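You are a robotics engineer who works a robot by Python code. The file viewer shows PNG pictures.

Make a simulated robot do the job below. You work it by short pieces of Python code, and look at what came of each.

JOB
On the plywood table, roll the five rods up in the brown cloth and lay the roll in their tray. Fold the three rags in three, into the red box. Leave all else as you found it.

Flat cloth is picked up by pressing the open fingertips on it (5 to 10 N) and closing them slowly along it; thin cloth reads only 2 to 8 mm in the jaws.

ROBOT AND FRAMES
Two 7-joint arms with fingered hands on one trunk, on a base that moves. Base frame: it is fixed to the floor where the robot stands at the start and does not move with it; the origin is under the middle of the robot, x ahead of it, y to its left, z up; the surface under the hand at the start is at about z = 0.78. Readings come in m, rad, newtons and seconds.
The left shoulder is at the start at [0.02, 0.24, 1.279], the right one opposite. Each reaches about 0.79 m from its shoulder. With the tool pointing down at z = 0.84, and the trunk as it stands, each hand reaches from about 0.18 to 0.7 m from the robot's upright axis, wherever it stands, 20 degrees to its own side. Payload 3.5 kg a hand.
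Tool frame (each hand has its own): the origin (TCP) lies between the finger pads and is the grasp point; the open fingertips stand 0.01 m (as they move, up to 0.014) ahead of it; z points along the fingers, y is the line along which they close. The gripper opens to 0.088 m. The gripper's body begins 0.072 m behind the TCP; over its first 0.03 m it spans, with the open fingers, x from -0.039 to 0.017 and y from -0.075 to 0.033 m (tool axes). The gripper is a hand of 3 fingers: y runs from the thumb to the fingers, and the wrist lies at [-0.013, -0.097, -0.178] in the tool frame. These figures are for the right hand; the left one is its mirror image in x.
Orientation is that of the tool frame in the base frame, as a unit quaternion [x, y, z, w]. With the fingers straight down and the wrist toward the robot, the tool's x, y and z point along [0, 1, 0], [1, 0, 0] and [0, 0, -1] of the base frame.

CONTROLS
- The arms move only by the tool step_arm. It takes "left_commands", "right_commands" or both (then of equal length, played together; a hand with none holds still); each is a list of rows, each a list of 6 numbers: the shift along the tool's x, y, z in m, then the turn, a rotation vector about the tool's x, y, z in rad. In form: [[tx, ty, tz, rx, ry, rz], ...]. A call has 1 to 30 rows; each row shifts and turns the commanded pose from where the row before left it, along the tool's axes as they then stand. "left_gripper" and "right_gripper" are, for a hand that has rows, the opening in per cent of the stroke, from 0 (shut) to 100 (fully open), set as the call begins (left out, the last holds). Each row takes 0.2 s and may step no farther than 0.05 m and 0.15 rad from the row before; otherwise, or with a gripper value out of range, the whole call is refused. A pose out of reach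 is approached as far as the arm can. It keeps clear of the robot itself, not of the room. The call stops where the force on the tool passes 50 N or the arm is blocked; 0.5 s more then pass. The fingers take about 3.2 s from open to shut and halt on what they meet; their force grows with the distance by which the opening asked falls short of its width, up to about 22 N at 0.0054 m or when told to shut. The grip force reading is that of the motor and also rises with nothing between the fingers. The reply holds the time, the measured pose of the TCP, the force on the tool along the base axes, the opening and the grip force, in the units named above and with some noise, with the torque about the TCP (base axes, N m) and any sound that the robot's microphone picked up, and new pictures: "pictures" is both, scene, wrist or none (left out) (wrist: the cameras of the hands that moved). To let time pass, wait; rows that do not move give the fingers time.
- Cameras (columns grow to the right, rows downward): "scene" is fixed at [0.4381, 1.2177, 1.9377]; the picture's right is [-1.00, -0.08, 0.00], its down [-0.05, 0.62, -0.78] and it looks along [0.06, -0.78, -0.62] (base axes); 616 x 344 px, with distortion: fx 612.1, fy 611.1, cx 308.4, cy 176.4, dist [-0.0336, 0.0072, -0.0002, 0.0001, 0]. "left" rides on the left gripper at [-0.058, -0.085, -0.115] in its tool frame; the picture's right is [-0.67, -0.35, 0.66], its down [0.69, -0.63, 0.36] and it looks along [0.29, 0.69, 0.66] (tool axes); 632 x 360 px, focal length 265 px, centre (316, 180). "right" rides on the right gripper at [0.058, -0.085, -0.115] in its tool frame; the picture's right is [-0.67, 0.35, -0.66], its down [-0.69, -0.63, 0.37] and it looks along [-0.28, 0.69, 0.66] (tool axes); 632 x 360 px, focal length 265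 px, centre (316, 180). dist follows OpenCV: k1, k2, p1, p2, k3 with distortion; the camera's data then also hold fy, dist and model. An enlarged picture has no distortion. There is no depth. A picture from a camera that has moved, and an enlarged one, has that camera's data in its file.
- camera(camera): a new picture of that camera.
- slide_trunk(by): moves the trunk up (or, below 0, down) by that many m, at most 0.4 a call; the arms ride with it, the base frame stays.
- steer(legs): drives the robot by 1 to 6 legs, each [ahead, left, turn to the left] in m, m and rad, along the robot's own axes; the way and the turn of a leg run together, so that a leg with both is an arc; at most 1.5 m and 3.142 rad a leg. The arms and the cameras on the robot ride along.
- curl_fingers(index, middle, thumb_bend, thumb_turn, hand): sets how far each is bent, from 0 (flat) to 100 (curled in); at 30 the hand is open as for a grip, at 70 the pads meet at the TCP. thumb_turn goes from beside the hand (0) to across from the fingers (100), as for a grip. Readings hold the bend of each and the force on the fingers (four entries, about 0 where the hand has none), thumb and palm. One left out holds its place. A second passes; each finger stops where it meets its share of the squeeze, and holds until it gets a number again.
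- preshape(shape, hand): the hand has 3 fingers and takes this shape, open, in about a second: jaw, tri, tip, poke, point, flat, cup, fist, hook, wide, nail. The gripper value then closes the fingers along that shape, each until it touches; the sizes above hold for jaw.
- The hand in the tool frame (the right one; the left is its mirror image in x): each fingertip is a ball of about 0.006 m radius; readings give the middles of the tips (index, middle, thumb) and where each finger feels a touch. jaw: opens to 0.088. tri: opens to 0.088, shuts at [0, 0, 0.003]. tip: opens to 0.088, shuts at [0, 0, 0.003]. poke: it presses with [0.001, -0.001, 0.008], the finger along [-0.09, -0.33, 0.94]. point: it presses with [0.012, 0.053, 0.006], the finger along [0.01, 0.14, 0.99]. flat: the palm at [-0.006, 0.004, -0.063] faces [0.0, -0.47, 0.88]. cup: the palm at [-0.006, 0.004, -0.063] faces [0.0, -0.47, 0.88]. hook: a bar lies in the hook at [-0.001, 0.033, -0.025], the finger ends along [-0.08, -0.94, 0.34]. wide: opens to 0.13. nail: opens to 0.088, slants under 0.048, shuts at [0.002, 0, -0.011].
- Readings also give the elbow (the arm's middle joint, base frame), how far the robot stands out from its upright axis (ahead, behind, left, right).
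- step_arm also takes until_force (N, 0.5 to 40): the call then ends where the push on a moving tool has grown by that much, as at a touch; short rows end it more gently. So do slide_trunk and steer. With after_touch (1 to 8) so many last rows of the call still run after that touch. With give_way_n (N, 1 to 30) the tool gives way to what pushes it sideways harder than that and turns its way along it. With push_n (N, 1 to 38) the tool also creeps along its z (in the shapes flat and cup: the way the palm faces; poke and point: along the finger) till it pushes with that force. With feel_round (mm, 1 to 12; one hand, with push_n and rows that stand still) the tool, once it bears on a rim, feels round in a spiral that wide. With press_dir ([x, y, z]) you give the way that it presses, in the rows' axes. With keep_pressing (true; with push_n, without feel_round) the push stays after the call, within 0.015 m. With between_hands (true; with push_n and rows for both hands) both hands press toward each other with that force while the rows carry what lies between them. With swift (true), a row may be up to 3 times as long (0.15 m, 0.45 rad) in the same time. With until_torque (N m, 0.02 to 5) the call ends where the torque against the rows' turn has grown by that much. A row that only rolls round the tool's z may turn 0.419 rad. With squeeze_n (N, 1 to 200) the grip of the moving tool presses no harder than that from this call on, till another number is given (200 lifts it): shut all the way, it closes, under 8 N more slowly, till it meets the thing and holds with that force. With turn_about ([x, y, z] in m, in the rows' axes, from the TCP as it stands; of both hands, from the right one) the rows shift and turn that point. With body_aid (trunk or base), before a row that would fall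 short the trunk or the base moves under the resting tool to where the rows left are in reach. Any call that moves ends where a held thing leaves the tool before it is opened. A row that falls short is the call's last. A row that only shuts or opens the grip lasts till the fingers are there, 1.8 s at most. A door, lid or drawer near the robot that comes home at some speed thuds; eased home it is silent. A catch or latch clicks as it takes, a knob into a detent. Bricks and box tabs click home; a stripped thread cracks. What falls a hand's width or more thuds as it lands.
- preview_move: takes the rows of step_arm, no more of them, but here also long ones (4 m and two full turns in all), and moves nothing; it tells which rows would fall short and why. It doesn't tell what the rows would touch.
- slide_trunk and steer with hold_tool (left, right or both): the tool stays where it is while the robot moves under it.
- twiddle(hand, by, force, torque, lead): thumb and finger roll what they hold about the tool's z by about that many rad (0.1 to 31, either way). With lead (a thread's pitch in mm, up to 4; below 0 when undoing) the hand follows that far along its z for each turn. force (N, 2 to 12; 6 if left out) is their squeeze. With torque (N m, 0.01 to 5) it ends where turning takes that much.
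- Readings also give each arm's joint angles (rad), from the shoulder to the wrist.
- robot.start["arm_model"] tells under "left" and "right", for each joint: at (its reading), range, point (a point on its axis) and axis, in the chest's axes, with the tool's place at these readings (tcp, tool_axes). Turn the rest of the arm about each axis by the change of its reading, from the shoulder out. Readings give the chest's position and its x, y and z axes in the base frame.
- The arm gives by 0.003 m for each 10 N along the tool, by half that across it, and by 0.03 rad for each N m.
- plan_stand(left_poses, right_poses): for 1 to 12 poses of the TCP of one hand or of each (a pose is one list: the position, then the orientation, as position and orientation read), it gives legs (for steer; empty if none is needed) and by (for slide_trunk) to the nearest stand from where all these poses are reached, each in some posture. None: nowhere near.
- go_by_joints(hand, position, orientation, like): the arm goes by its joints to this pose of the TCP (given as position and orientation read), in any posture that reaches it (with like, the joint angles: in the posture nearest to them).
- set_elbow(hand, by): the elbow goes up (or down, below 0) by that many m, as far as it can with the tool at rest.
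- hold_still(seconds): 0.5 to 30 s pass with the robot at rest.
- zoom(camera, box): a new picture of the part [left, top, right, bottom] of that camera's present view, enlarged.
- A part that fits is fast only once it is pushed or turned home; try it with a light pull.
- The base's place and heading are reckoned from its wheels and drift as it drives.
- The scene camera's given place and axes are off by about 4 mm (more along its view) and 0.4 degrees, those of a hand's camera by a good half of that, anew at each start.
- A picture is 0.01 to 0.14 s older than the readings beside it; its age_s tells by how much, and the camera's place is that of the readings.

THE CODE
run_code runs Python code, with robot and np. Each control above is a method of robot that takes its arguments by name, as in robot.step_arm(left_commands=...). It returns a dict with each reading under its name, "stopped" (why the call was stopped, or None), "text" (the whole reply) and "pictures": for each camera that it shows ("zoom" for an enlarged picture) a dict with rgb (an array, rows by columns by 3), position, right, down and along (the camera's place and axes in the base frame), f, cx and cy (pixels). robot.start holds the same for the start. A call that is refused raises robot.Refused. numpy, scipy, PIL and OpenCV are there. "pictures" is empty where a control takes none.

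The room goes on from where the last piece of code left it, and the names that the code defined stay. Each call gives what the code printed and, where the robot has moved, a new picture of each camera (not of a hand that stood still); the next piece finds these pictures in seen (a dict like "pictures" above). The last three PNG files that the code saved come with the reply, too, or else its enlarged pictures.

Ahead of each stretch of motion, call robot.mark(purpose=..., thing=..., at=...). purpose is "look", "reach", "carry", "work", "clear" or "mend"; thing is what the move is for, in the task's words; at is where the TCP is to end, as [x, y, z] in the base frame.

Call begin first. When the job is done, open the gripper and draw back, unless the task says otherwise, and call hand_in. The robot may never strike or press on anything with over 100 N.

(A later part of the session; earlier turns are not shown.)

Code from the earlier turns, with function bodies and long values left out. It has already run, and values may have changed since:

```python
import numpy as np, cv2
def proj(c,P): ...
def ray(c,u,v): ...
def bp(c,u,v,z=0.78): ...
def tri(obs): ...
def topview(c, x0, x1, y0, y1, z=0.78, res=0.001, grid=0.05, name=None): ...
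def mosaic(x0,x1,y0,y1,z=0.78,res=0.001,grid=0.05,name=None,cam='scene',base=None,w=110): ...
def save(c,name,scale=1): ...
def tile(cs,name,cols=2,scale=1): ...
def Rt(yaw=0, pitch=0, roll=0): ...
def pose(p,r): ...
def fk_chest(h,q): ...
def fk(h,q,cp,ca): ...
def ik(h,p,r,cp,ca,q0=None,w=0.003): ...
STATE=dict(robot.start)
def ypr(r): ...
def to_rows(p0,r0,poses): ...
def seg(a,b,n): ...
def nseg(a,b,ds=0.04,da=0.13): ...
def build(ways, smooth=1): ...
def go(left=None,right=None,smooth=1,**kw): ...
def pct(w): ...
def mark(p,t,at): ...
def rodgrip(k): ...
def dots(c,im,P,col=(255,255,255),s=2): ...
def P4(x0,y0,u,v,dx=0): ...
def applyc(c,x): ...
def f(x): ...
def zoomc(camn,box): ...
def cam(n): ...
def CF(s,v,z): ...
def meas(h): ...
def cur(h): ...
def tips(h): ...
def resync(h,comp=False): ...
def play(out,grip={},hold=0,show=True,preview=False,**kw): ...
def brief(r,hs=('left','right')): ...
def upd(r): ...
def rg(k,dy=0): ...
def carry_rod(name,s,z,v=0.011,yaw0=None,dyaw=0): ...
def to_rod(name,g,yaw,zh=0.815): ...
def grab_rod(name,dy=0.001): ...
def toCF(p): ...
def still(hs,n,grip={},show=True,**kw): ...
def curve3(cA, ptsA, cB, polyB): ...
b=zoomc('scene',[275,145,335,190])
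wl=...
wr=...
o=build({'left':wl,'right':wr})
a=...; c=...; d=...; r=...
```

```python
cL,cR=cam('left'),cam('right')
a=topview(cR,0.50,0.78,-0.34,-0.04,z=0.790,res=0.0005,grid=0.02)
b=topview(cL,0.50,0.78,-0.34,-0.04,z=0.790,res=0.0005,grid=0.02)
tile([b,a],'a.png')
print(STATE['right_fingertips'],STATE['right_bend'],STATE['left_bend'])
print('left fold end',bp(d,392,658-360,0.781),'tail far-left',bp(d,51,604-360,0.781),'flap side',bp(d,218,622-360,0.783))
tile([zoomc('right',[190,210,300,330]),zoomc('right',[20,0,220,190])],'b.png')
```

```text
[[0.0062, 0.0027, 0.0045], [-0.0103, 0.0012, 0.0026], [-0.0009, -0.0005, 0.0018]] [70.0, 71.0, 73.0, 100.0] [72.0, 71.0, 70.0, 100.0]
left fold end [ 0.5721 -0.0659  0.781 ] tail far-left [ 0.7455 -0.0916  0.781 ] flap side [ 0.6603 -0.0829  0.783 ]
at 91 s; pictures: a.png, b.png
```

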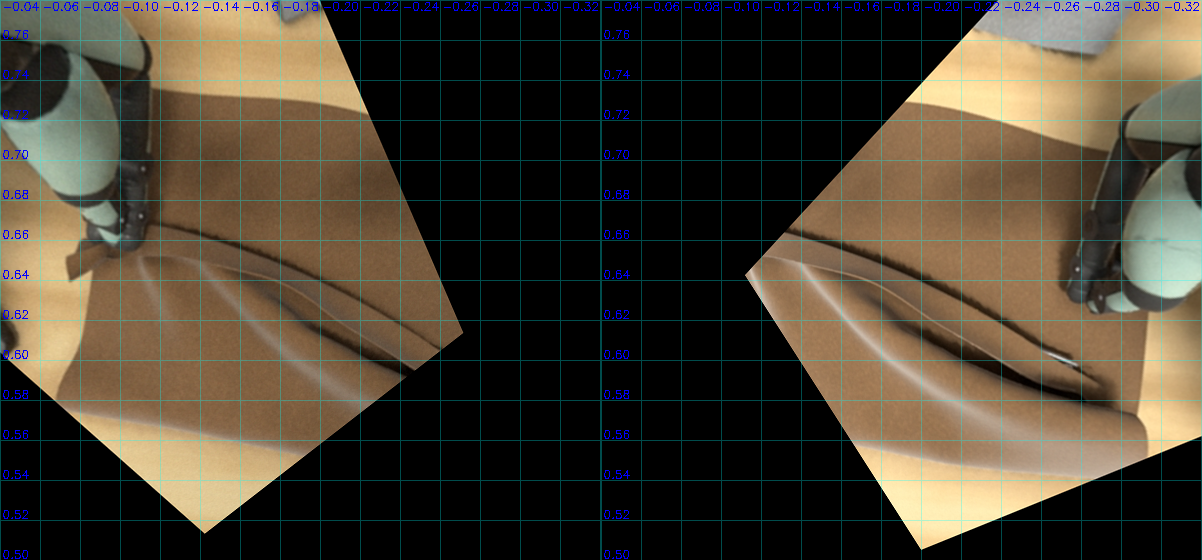

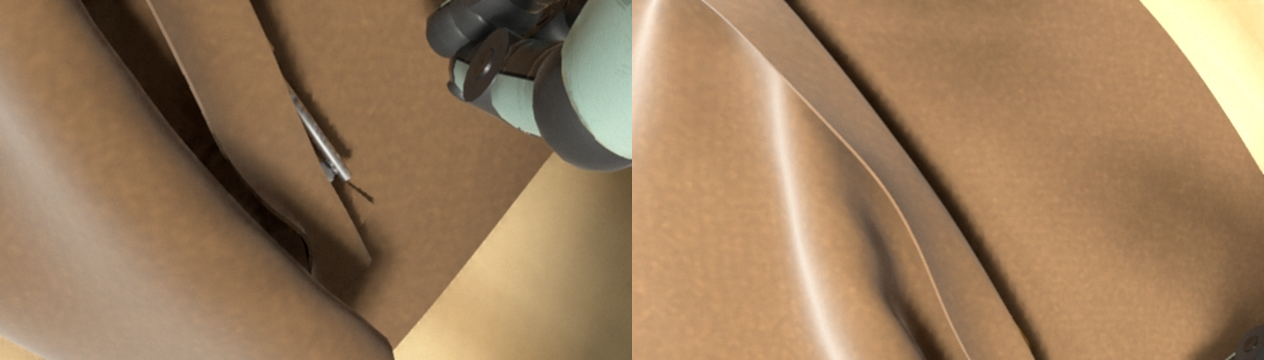

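```python
resync('left');resync('right')
mark('work','brown cloth',[0.668,-0.109,0.799])
r=go(left=[([0.668,-0.109,0.799],Rt(-13,-22),0.005,0.08)],smooth=0)
r=still('left',1,grip={'left':pct(0.02)})
wl=[([0.674,-0.104,0.822],Rt(-13,-18),0.012),([0.64,-0.06,0.86],Rt(-20,-8),0.03),([0.47,0.05,0.875],Rt(-40,0),0.04)]
wr=[([0.636,-0.282,0.822],Rt(-8,-32)),([0.628,-0.275,0.845],Rt(-10,-22)),([0.582,-0.170,0.835],Rt(-16,-10))]
o=build({'left':wl,'right':wr}); r=play(o,preview=True)
if 'every row' in r['text']:
    mark('reach','brown cloth',wr[-1][0])
    r=play(o,grip={'right':100})
    d=zoomc('scene',[235,155,335,225]); save(d,'a.png',2)
```

```text
err left [-1.   1.  -0.2]
t 92.1 stopped None
  left [ 0.667  -0.108   0.7988] ypr [-13.  -22.2   0. ] F [-0.7, -1.9, -0.8] gap 0.0 gf 22.6 ff [0.0, 0.1, 0.0, 0.1, 0.1, 0.1] elb [0.444, 0.116, 0.99]
t 93.3 stopped None
  left [ 0.6671 -0.1083  0.7992] ypr [-13.2 -22.2  -0. ] F [0.3, -2.08, -0.72] gap 0.0206 gf 0.1 ff [0.1, 0.0, 0.0, 0.0, 0.0, 0.1] elb [0.444, 0.115, 0.99]
12 rows; every row is in reach
  err left [-0.7  1.8  1.3]
  err right [-1.5  1.4 -0.3]
t 96.8 stopped None
  left [0.4693 0.0518 0.8763] ypr [-39.9   0.   -0.3] F [-0.1, -1.0, -0.3] gap 0.0208 gf 0.1 ff [0.0, 0.0, 0.0, 0.0, 0.1, 0.0] elb [0.252, 0.36, 0.992]
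  right [ 0.5805 -0.1686  0.8347] ypr [-15.9  -9.8  -0.1] F [-0.4, -0.3, -0.4] gap 0.081 gf 0.2 ff [0.1, 0.1, 0.0, 0.1, 0.0, 0.0] elb [0.365, -0.384, 0.917]
at 97 s; pictures: scene, right, left, a.png
```

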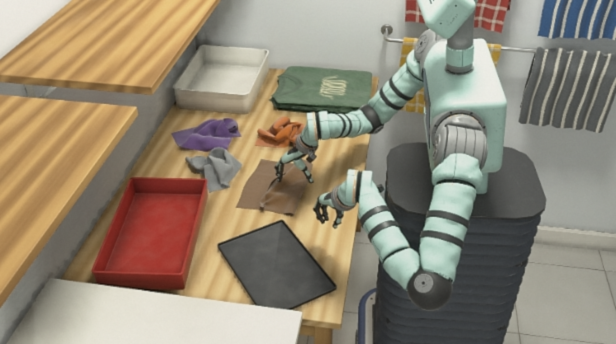

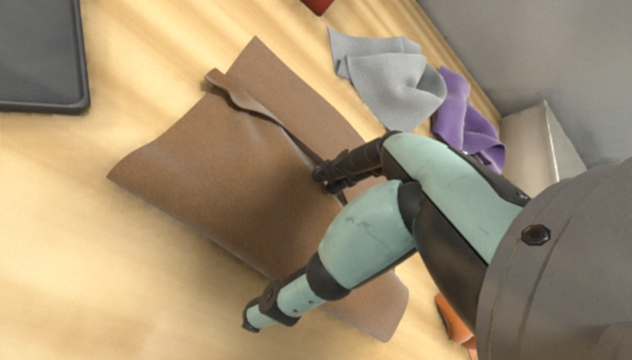

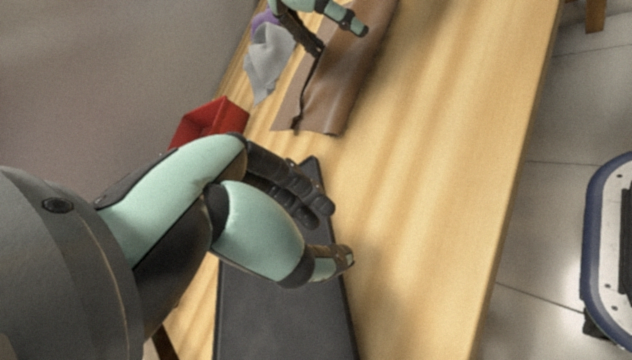

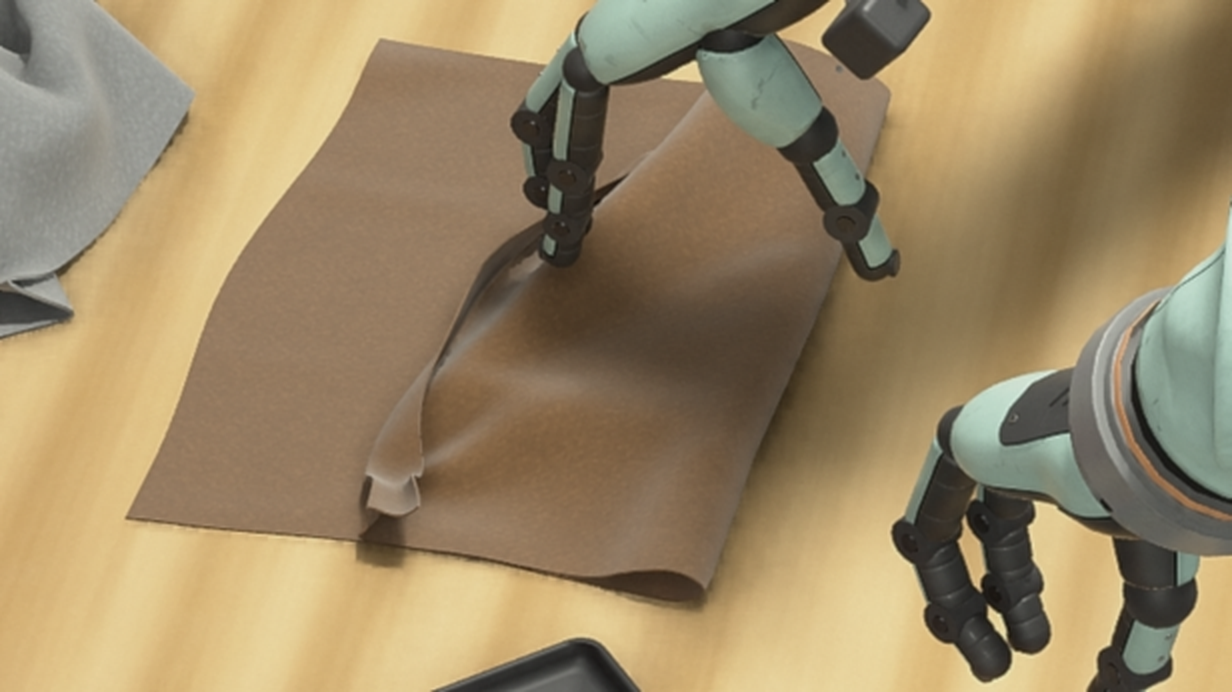

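```python
zl=zoomc('left',[260,10,400,150]); zr=zoomc('right',[180,50,380,230]); tile([zl,zr],'a.png',cols=1,scale=1.6)
dS=d
print('pinch mark',tri([(dS,420/2,470/2),(cam('right'),207,85)]))
print('rear fold left',bp(dS,705/2,597/2,0.783))
for z in (0.783,0.79,0.80):
    print(z,'rear',bp(dS,770/2,425/2,z),bp(dS,830/2,290/2,z),'hem top',bp(dS,485/2,262/2,z),bp(dS,450/2,330/2,z))
```

```text
pinch mark (array([ 0.6548, -0.0878,  0.8052]), [np.float64(0.0042), np.float64(0.0042)])
rear fold left [ 0.574 -0.069  0.783]
0.783 rear [ 0.5623 -0.1467  0.783 ] [ 0.5498 -0.2119  0.783 ] hem top [ 0.6562 -0.2165  0.783 ] [ 0.6625 -0.1829  0.783 ]
0.79 rear [ 0.5615 -0.1384  0.79  ] [ 0.5491 -0.2032  0.79  ] hem top [ 0.6548 -0.2078  0.79  ] [ 0.6612 -0.1743  0.79  ]
0.8 rear [ 0.5605 -0.1266  0.8   ] [ 0.5481 -0.1908  0.8   ] hem top [ 0.6529 -0.1953  0.8   ] [ 0.6592 -0.1622  0.8   ]
at 100 s; pictures: a.png
```

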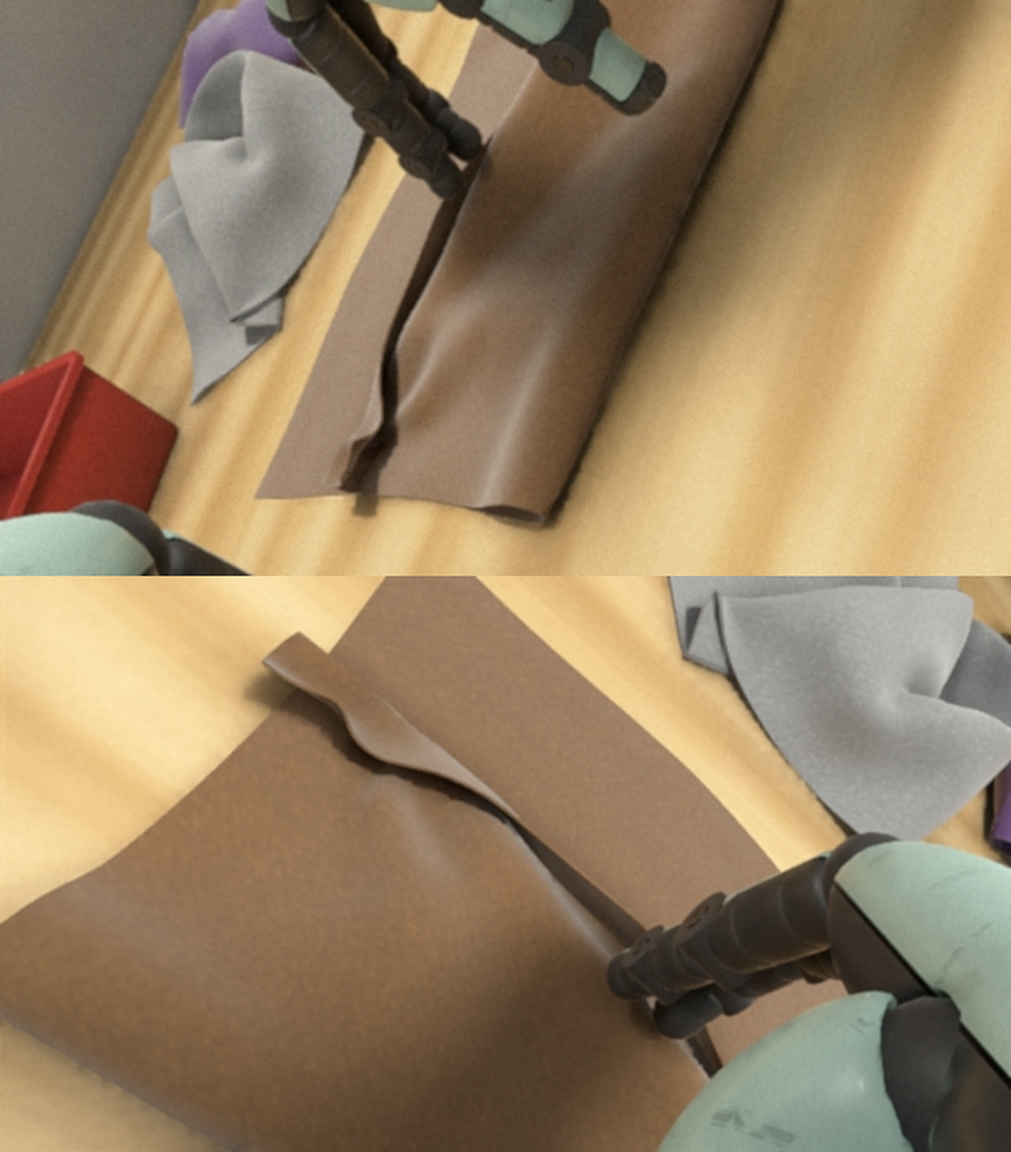

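```python
def byF(F,r,tip=(-0.002,0.0495,0.0025)): return np.array(F)-r.apply(tip)
resync('right')
ws=[([0.660,-0.191,0.820],-14,0.02),([0.669,-0.193,0.806],-14,0.01),([0.668,-0.193,0.7897],-14,0.008),([0.653,-0.189,0.7895],-12,0.005),([0.646,-0.187,0.7895],0,0.005)]
wr=[(byF(F,Rt(-15,pt)),Rt(-15,pt),ds,0.06) for F,pt,ds in ws]
mark('work','brown cloth',wr[-1][0])
r=go(right=wr)
print(tips('right'))
d=zoomc('scene',[235,155,335,225]); zl=zoomc('left',[260,10,400,150]); tile([d,zl],'a.png')
```

```text
err right [-0.6 -0.7  0.7]
t 103.7 stopped None
  right [ 0.5981 -0.173   0.7927] ypr [-15.  -0.   0.] F [1.1, -0.6, 0.4] gap 0.081 gf 0.2 ff [0.0, 0.0, 0.1, 0.0, 0.0, 0.0] elb [0.364, -0.409, 0.92]
[[ 0.6462 -0.1806  0.7896]
 [ 0.644  -0.1955  0.7896]
 [ 0.5501 -0.1592  0.7922]]
at 104 s; pictures: scene, right, a.png
```

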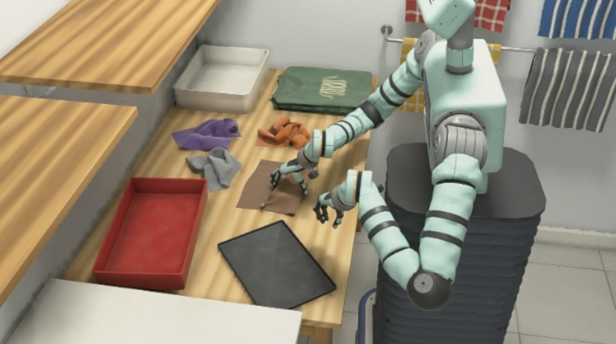

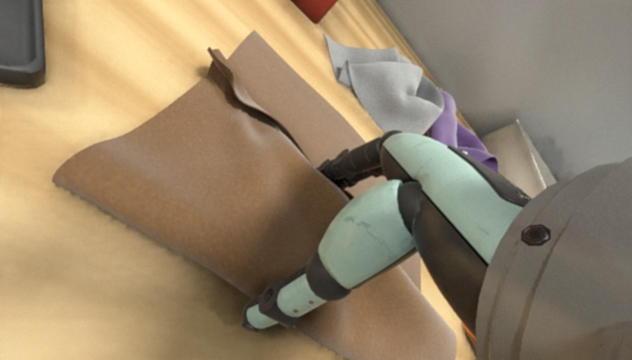

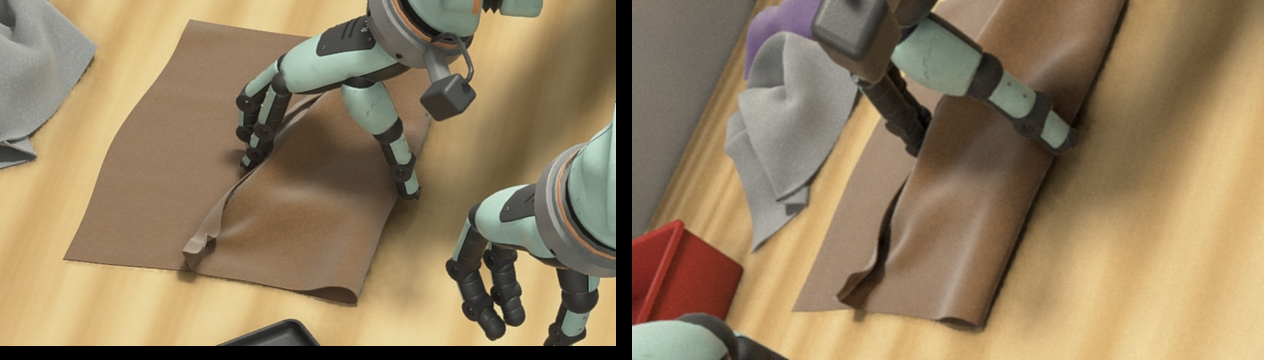

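```python
p,rr=cur('right')
U=np.array([np.cos(np.radians(-14)),np.sin(np.radians(-14)),0])
p0=np.r_[p[:2],0.7915]
mark('work','brown cloth',p0-U*0.022)
o={'right':[(p0,Rt(-15,2))]+seg((p0,Rt(-15,2)),(p0-U*0.022+[0,0,0.0008],Rt(-12,2)),9)}
r=play(o,grip={'right':pct(0.036)},hold=3,squeeze_n=8)
print(tips('right'))
d=zoomc('scene',[235,155,335,225]); zl=zoomc('left',[260,10,400,150]); tile([d,zl],'a.png')
```

```text
err right [ 0.9 -0.5  2.7]
t 106.8 stopped None
  right [ 0.5783 -0.1674  0.795 ] ypr [-12.    2.5   0.3] F [2.62, -0.04, 5.58] gap 0.0732 gf 7.9 ff [0.7, 4.3, 0.1, 0.1, 4.4, 0.0] elb [0.352, -0.415, 0.913]
[[ 0.6258 -0.1728  0.794 ]
 [ 0.6211 -0.1869  0.7946]
 [ 0.5379 -0.1591  0.7902]]
at 107 s; pictures: scene, right, a.png
```

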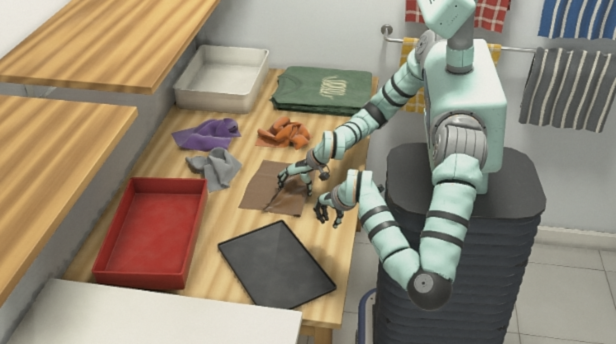

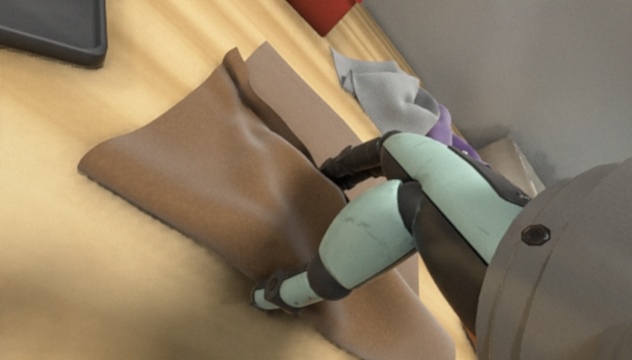

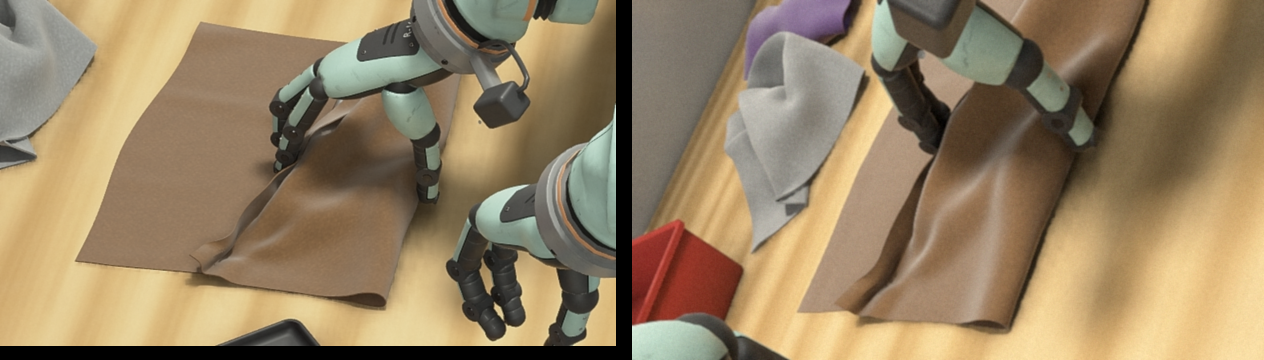

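```python
p,rr=cur('right')
mark('work','brown cloth',[p[0],p[1],0.7905])
o={'right':seg((p,rr),(np.r_[p[:2],0.7885],Rt(-12,0)),5)}
r=play(o,grip={'right':pct(0.036)},hold=4,squeeze_n=8)
print(tips('right'),STATE.get('right_touch'))
d=zoomc('scene',[235,155,335,225]); zl=zoomc('left',[260,10,400,150]); tile([d,zl],'a.png')
```

```text
err right [ 0.4 -1.1  1.6]
t 109.6 stopped None
  right [ 0.5778 -0.168   0.7901] ypr [-12.    0.4  -0. ] F [0.2, 0.69, 4.53] gap 0.0399 gf 7.8 ff [0.1, 0.3, 0.0, 0.1, 0.0, 0.0] elb [0.352, -0.413, 0.913]
[[ 0.6061 -0.1687  0.7872]
 [ 0.6034 -0.1832  0.7875]
 [ 0.5585 -0.163   0.7884]] [None, [-0.0103, 0.0231, 0.0025], None]
at 110 s; pictures: scene, right, a.png
```

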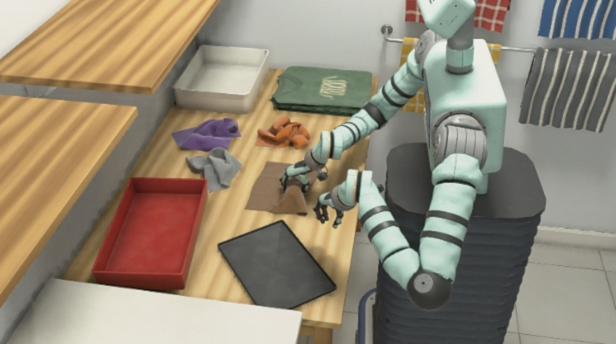

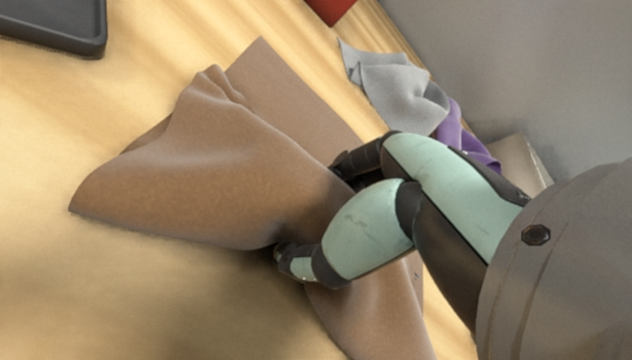

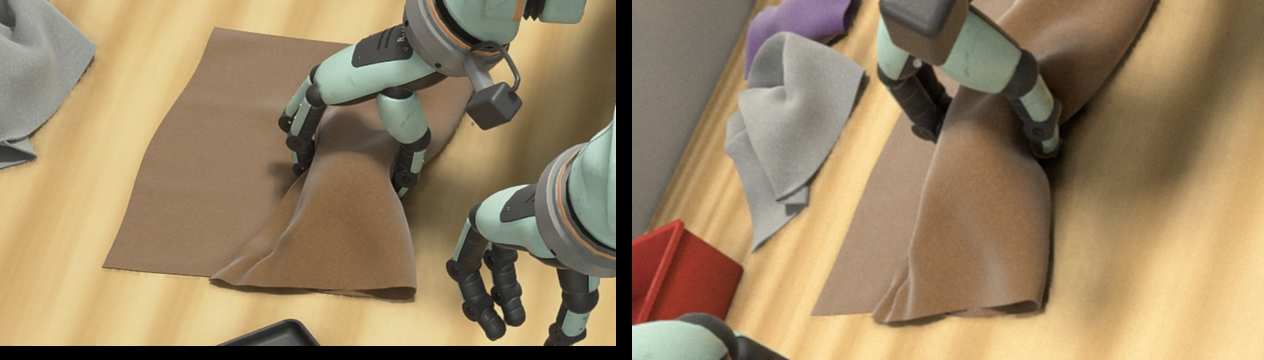

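```python
resync('right',True)
tipF=np.array(STATE['right_fingertips'])[:2].mean(0); print(tipF)
F0=tips('right')[:2].mean(0)
U=np.array([np.cos(np.radians(-11)),np.sin(np.radians(-11)),0])
ws=[(0,0.792,-3),(-0.004,0.797,-18),(-0.009,0.797,-35),(-0.012,0.794,-50)]
wr=[(byF(np.r_[(F0+U*d)[:2],z],Rt(-12+2*pt/-50,pt),tipF),Rt(-12+2*pt/-50,pt),0.008,0.09) for d,z,pt in ws]
o=build({'right':wr}); r=play(o,preview=True)
mark('work','roll',wr[-1][0])
r=play(o)
print(tips('right'))
d=zoomc('scene',[235,155,335,225]); zl=zoomc('left',[260,10,400,150]); tile([d,zl],'a.png',cols=1,scale=1.6)
```

```text
[-0.0022  0.028   0.0029]
11 rows; every row is in reach
  err right [ 0.1  0.4 -0.3]
t 113.4 stopped stopped in row 11 (right hand): the held thing left the tool; the commanded pose is now the measured one
  right [ 0.578  -0.1684  0.817 ] ypr [ -9.9 -50.1  -0.2] F [-1.3, 0.1, 1.8] gap 0.0352 gf 0.1 ff [0.1, 0.6, 0.0, 0.0, 0.1, 0.1] elb [0.427, -0.376, 0.971]
  >> stopped in row 11 (right hand): the held thing left the tool; the commanded pose is now the measured one
[[ 0.5916 -0.1642  0.7964]
 [ 0.5887 -0.1787  0.7974]
 [ 0.5624 -0.1657  0.8332]]
at 114 s; pictures: scene, right, a.png
```

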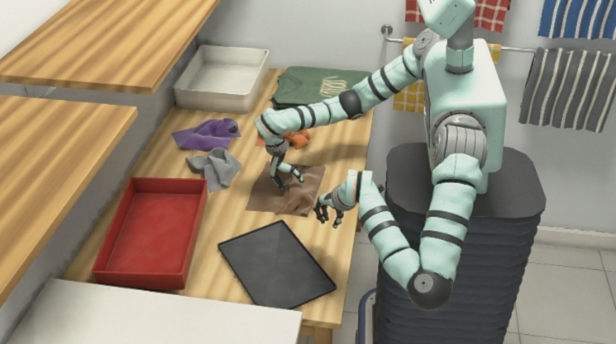

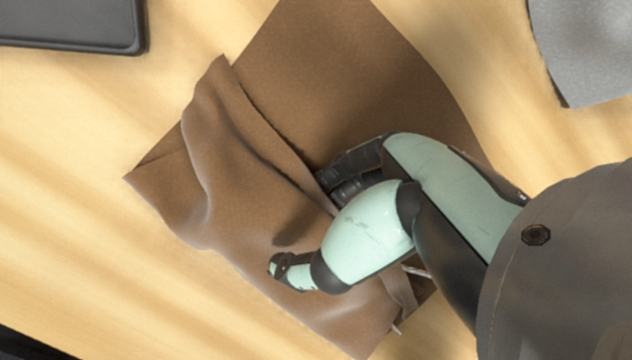

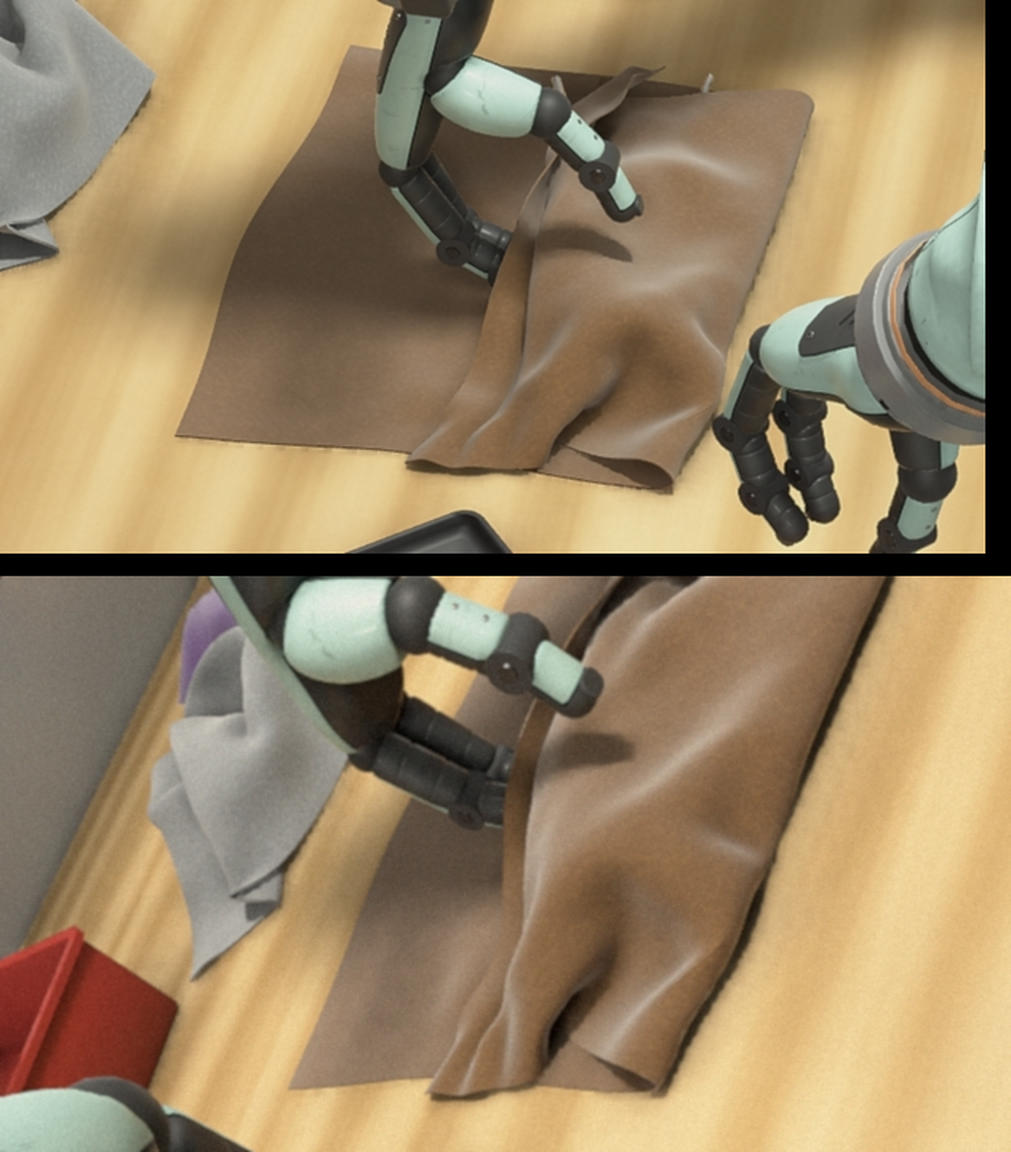

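```python
cR=cam('right')
a=topview(cR,0.48,0.76,-0.34,-0.04,z=0.788,res=0.0004,grid=0.02)
b=mosaic(0.48,0.76,-0.34,-0.04,z=0.788,res=0.0004,grid=0.02,w=100)
tile([a,b],'a.png')
z1=zoomc('right',[350,240,470,350]); z2=zoomc('scene',[270,152,330,186]); tile([z1,z2],'b.png')
```

```text
at 116 s; pictures: a.png, b.png
```

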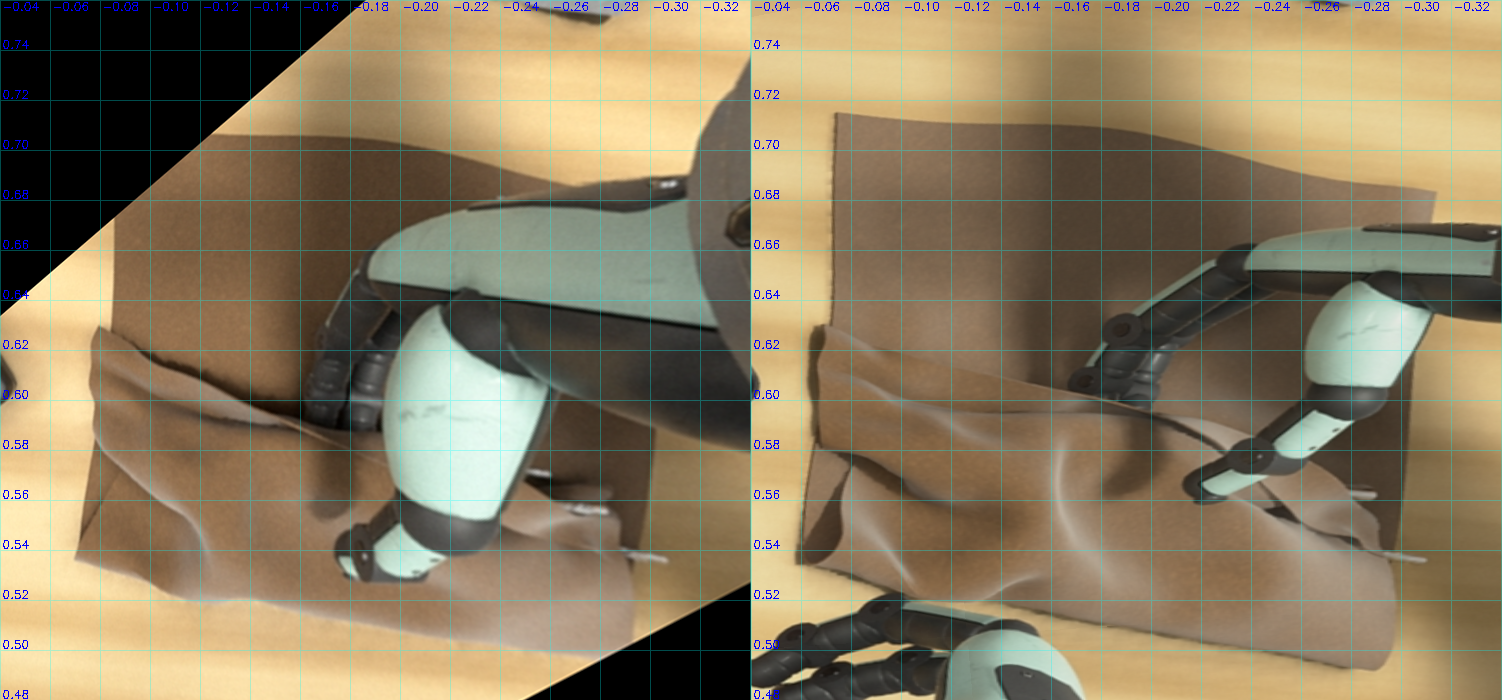

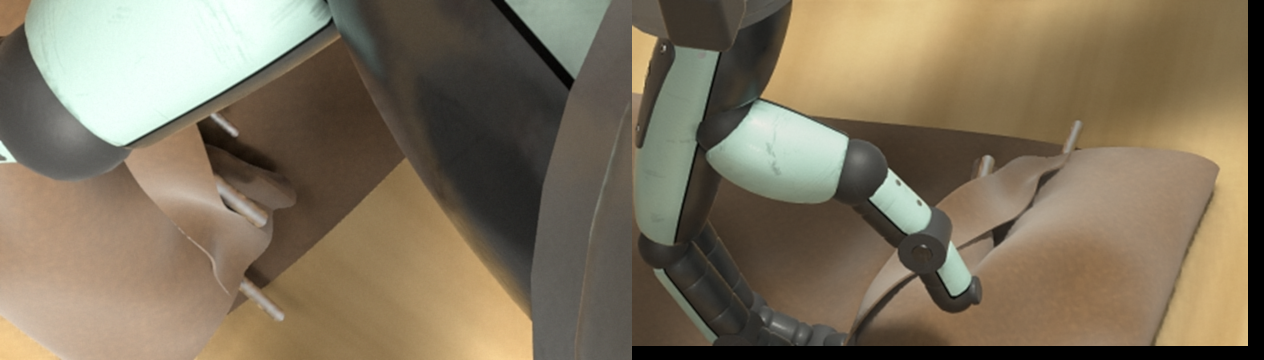

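```python
resync('right')
p,rr=cur('right')
mark('mend','brown cloth',p)
r=go(right=[(p+[0.001,0,-0.001],rr)],grip={'right':0},hold=9,smooth=0,squeeze_n=10)
print(STATE['right_fingertips'])
d=zoomc('scene',[250,155,335,215]); zl=zoomc('left',[260,10,400,150]); zr=zoomc('right',[200,130,400,330]); tile([d,zl,zr],'a.png')
```

```text
err right [-0.5 -0.4  0.4]
t 118.3 stopped None
  right [ 0.5785 -0.1688  0.8164] ypr [-10.  -50.   -0.2] F [-0.48, -0.93, 0.84] gap 0.0 gf 10.0 ff [0.1, 0.0, 0.1, 0.0, 0.0, 0.0] elb [0.427, -0.376, 0.971]
[[0.0056, 0.0004, 0.0036], [-0.0092, 0.0001, 0.004], [0.0001, -0.0081, 0.0029]]
at 118 s; pictures: scene, right, a.png
```

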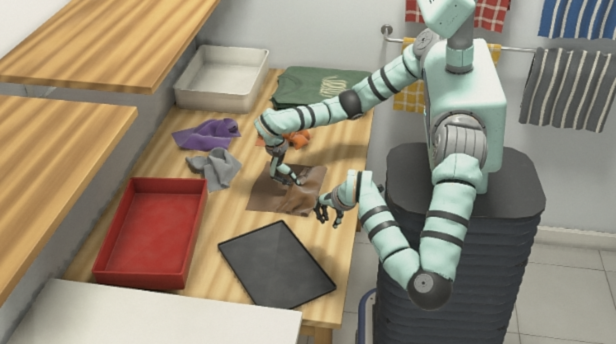

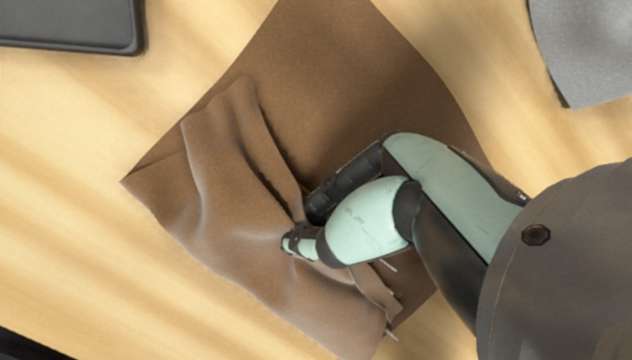

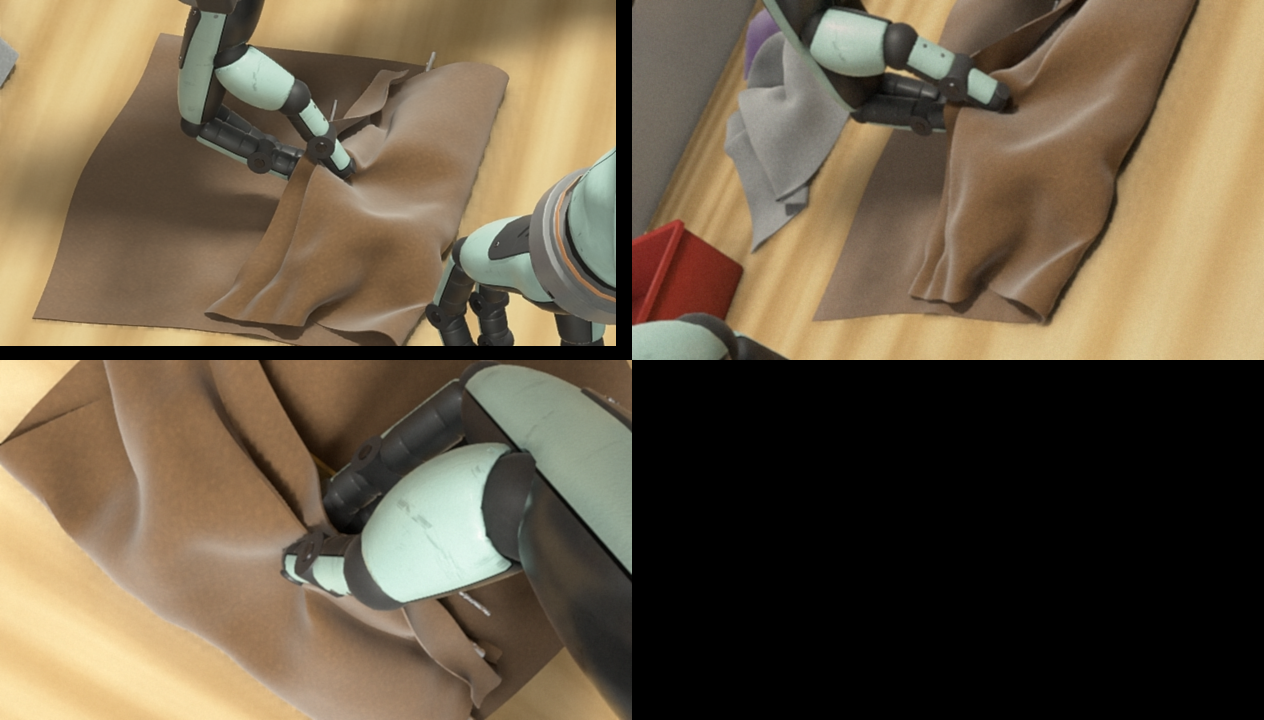

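```python
mark('mend','brown cloth',[0.525,-0.16,0.862])
r=go(right=[([0.568,-0.167,0.84],Rt(-10,-48),0.012),([0.525,-0.160,0.862],Rt(-10,-40),0.012)])
d=zoomc('scene',[255,150,345,220]); save(d,'a.png',2)
```

```text
err right [-1.  -0.3  0.3]
t 120.5 stopped None
  right [ 0.524  -0.1603  0.8623] ypr [-10.4 -40.1  -0.1] F [-0.3, 0.0, 0.8] gap 0.0 gf 9.8 ff [0.0, 0.0, 0.1, 0.0, 0.0, 0.0] elb [0.433, -0.428, 0.99]
at 121 s; pictures: scene, right, a.png
```

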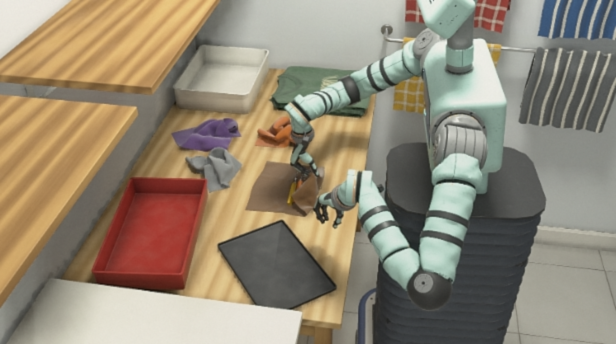

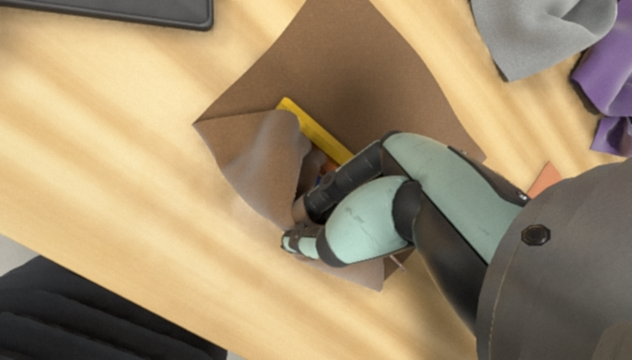

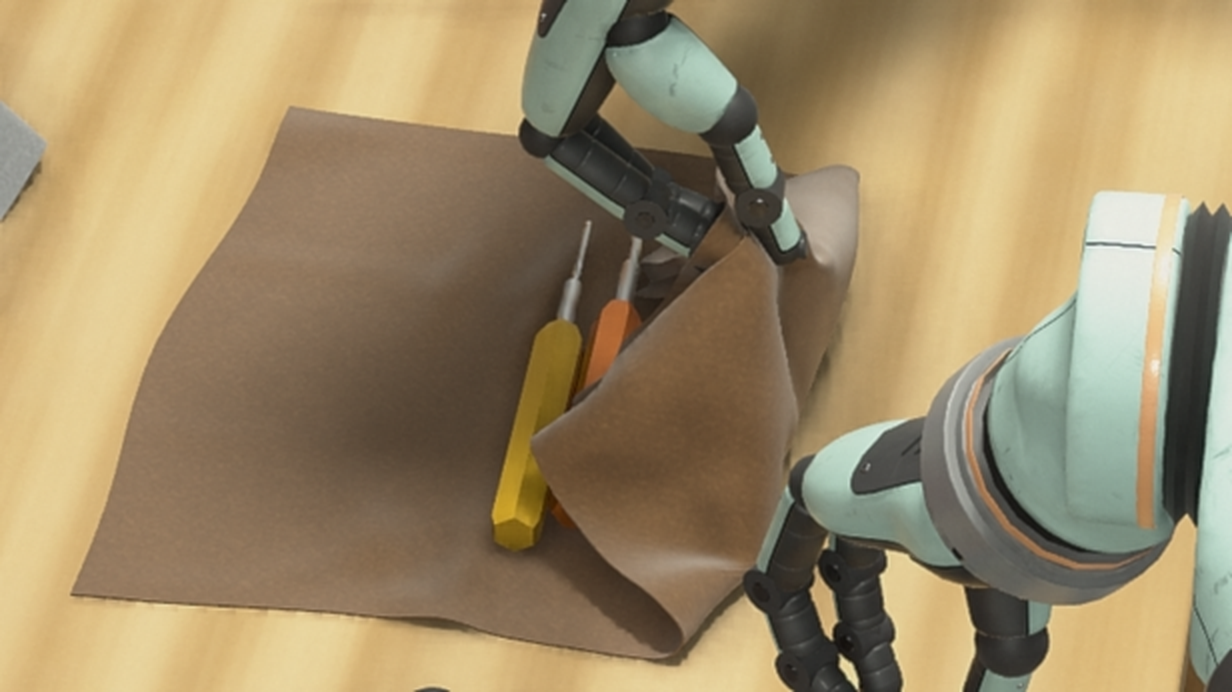

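```python
dS=d
zr=zoomc('right',[180,70,380,230]); zl=zoomc('left',[250,0,420,150]); z3=zoomc('right',[330,200,470,320]); z4=zoomc('scene',[285,160,335,200]); tile([zr,zl,z3,z4],'a.png')
```

```text
at 124 s; pictures: a.png
```

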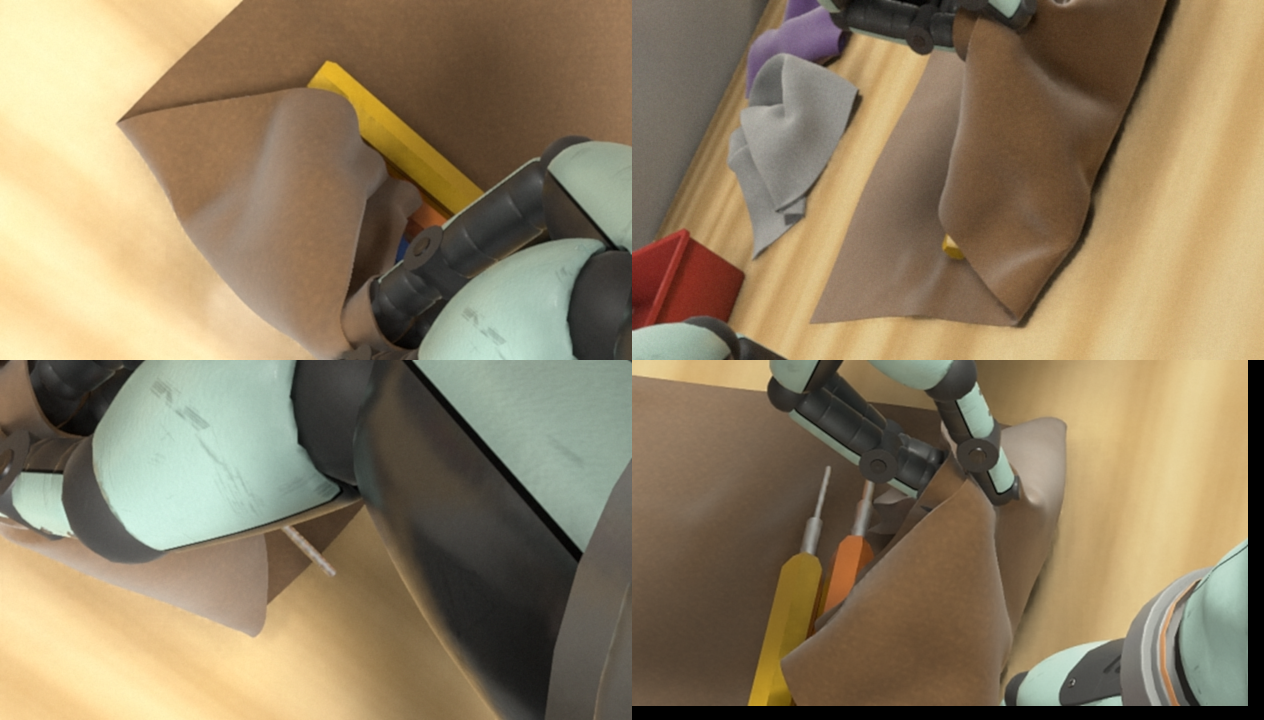

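```python
wr=[([0.482,-0.153,0.860],Rt(-10,-25),0.015),([0.445,-0.148,0.835],Rt(-10,-8),0.015),([0.428,-0.146,0.803],Rt(-10,5),0.012)]
o=build({'right':wr}); r=play(o,preview=True)
mark('mend','brown cloth',wr[-1][0])
r=play(o)
d=zoomc('scene',[265,155,365,230]); save(d,'a.png',2)
```

```text
10 rows; every row is in reach
  err right [-0.2  0.6  0. ]
t 129.0 stopped None
  right [ 0.4278 -0.1454  0.803 ] ypr [-10.1   5.1  -0.2] F [0.6, -0.1, 0.8] gap 0.0 gf 10.2 ff [0.1, 0.0, 0.0, 0.0, 0.0, 0.1] elb [0.375, -0.416, 0.931]
at 129 s; pictures: scene, right, a.png
```

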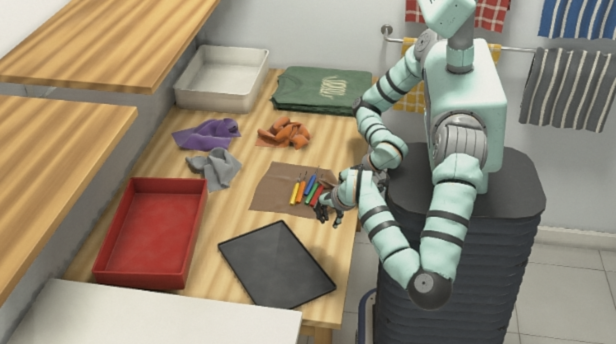

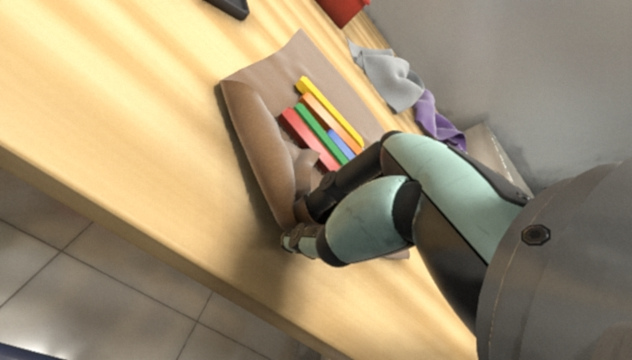

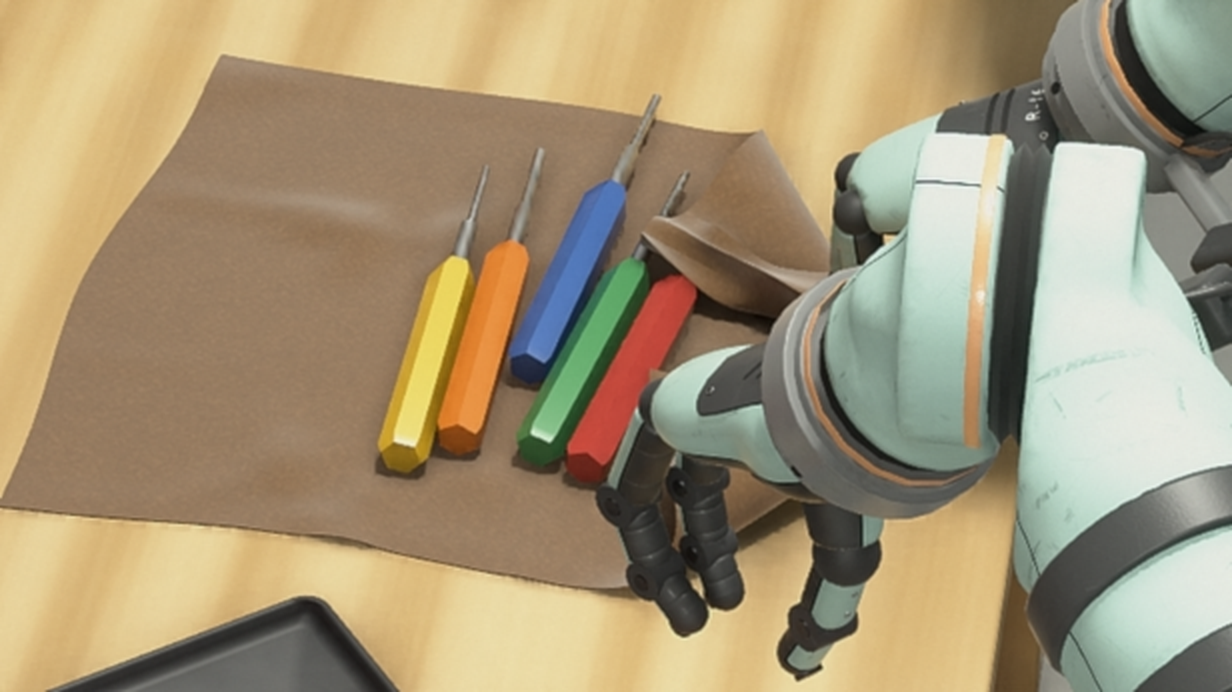

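```python
dS=d
mark('mend','brown cloth',[0.50,-0.235,0.85])
r=still('right',1,grip={'right':pct(0.024)})
wr=[([0.432,-0.148,0.825],Rt(-10,4),0.012),([0.46,-0.19,0.85],Rt(0,0),0.025),([0.50,-0.245,0.85],Rt(10,0),0.025)]
o=build({'right':wr}); r=play(o,preview=True)
r=play(o)
zl=zoomc('left',[280,10,420,150]); zr=zoomc('right',[100,20,380,330]); d=zoomc('scene',[275,155,355,215]); tile([zl,zr,d],'a.png')
```

```text
t 130.5 stopped None
  right [ 0.4279 -0.1458  0.8028] ypr [-10.1   5.1  -0.2] F [0.18, 0.64, 0.89] gap 0.0229 gf 0.1 ff [0.1, 0.0, 0.1, 0.0, 0.0, 0.0] elb [0.376, -0.416, 0.931]
8 rows; every row is in reach
  err right [-0.2 -0.5 -0.3]
t 132.7 stopped None
  right [ 0.4998 -0.2455  0.8497] ypr [ 9.9 -0.2  0. ] F [0.5, 1.2, 1.2] gap 0.0229 gf 0.0 ff [0.0, 0.0, 0.1, 0.1, 0.0, 0.0] elb [0.38, -0.561, 1.038]
at 133 s; pictures: scene, right, a.png
```

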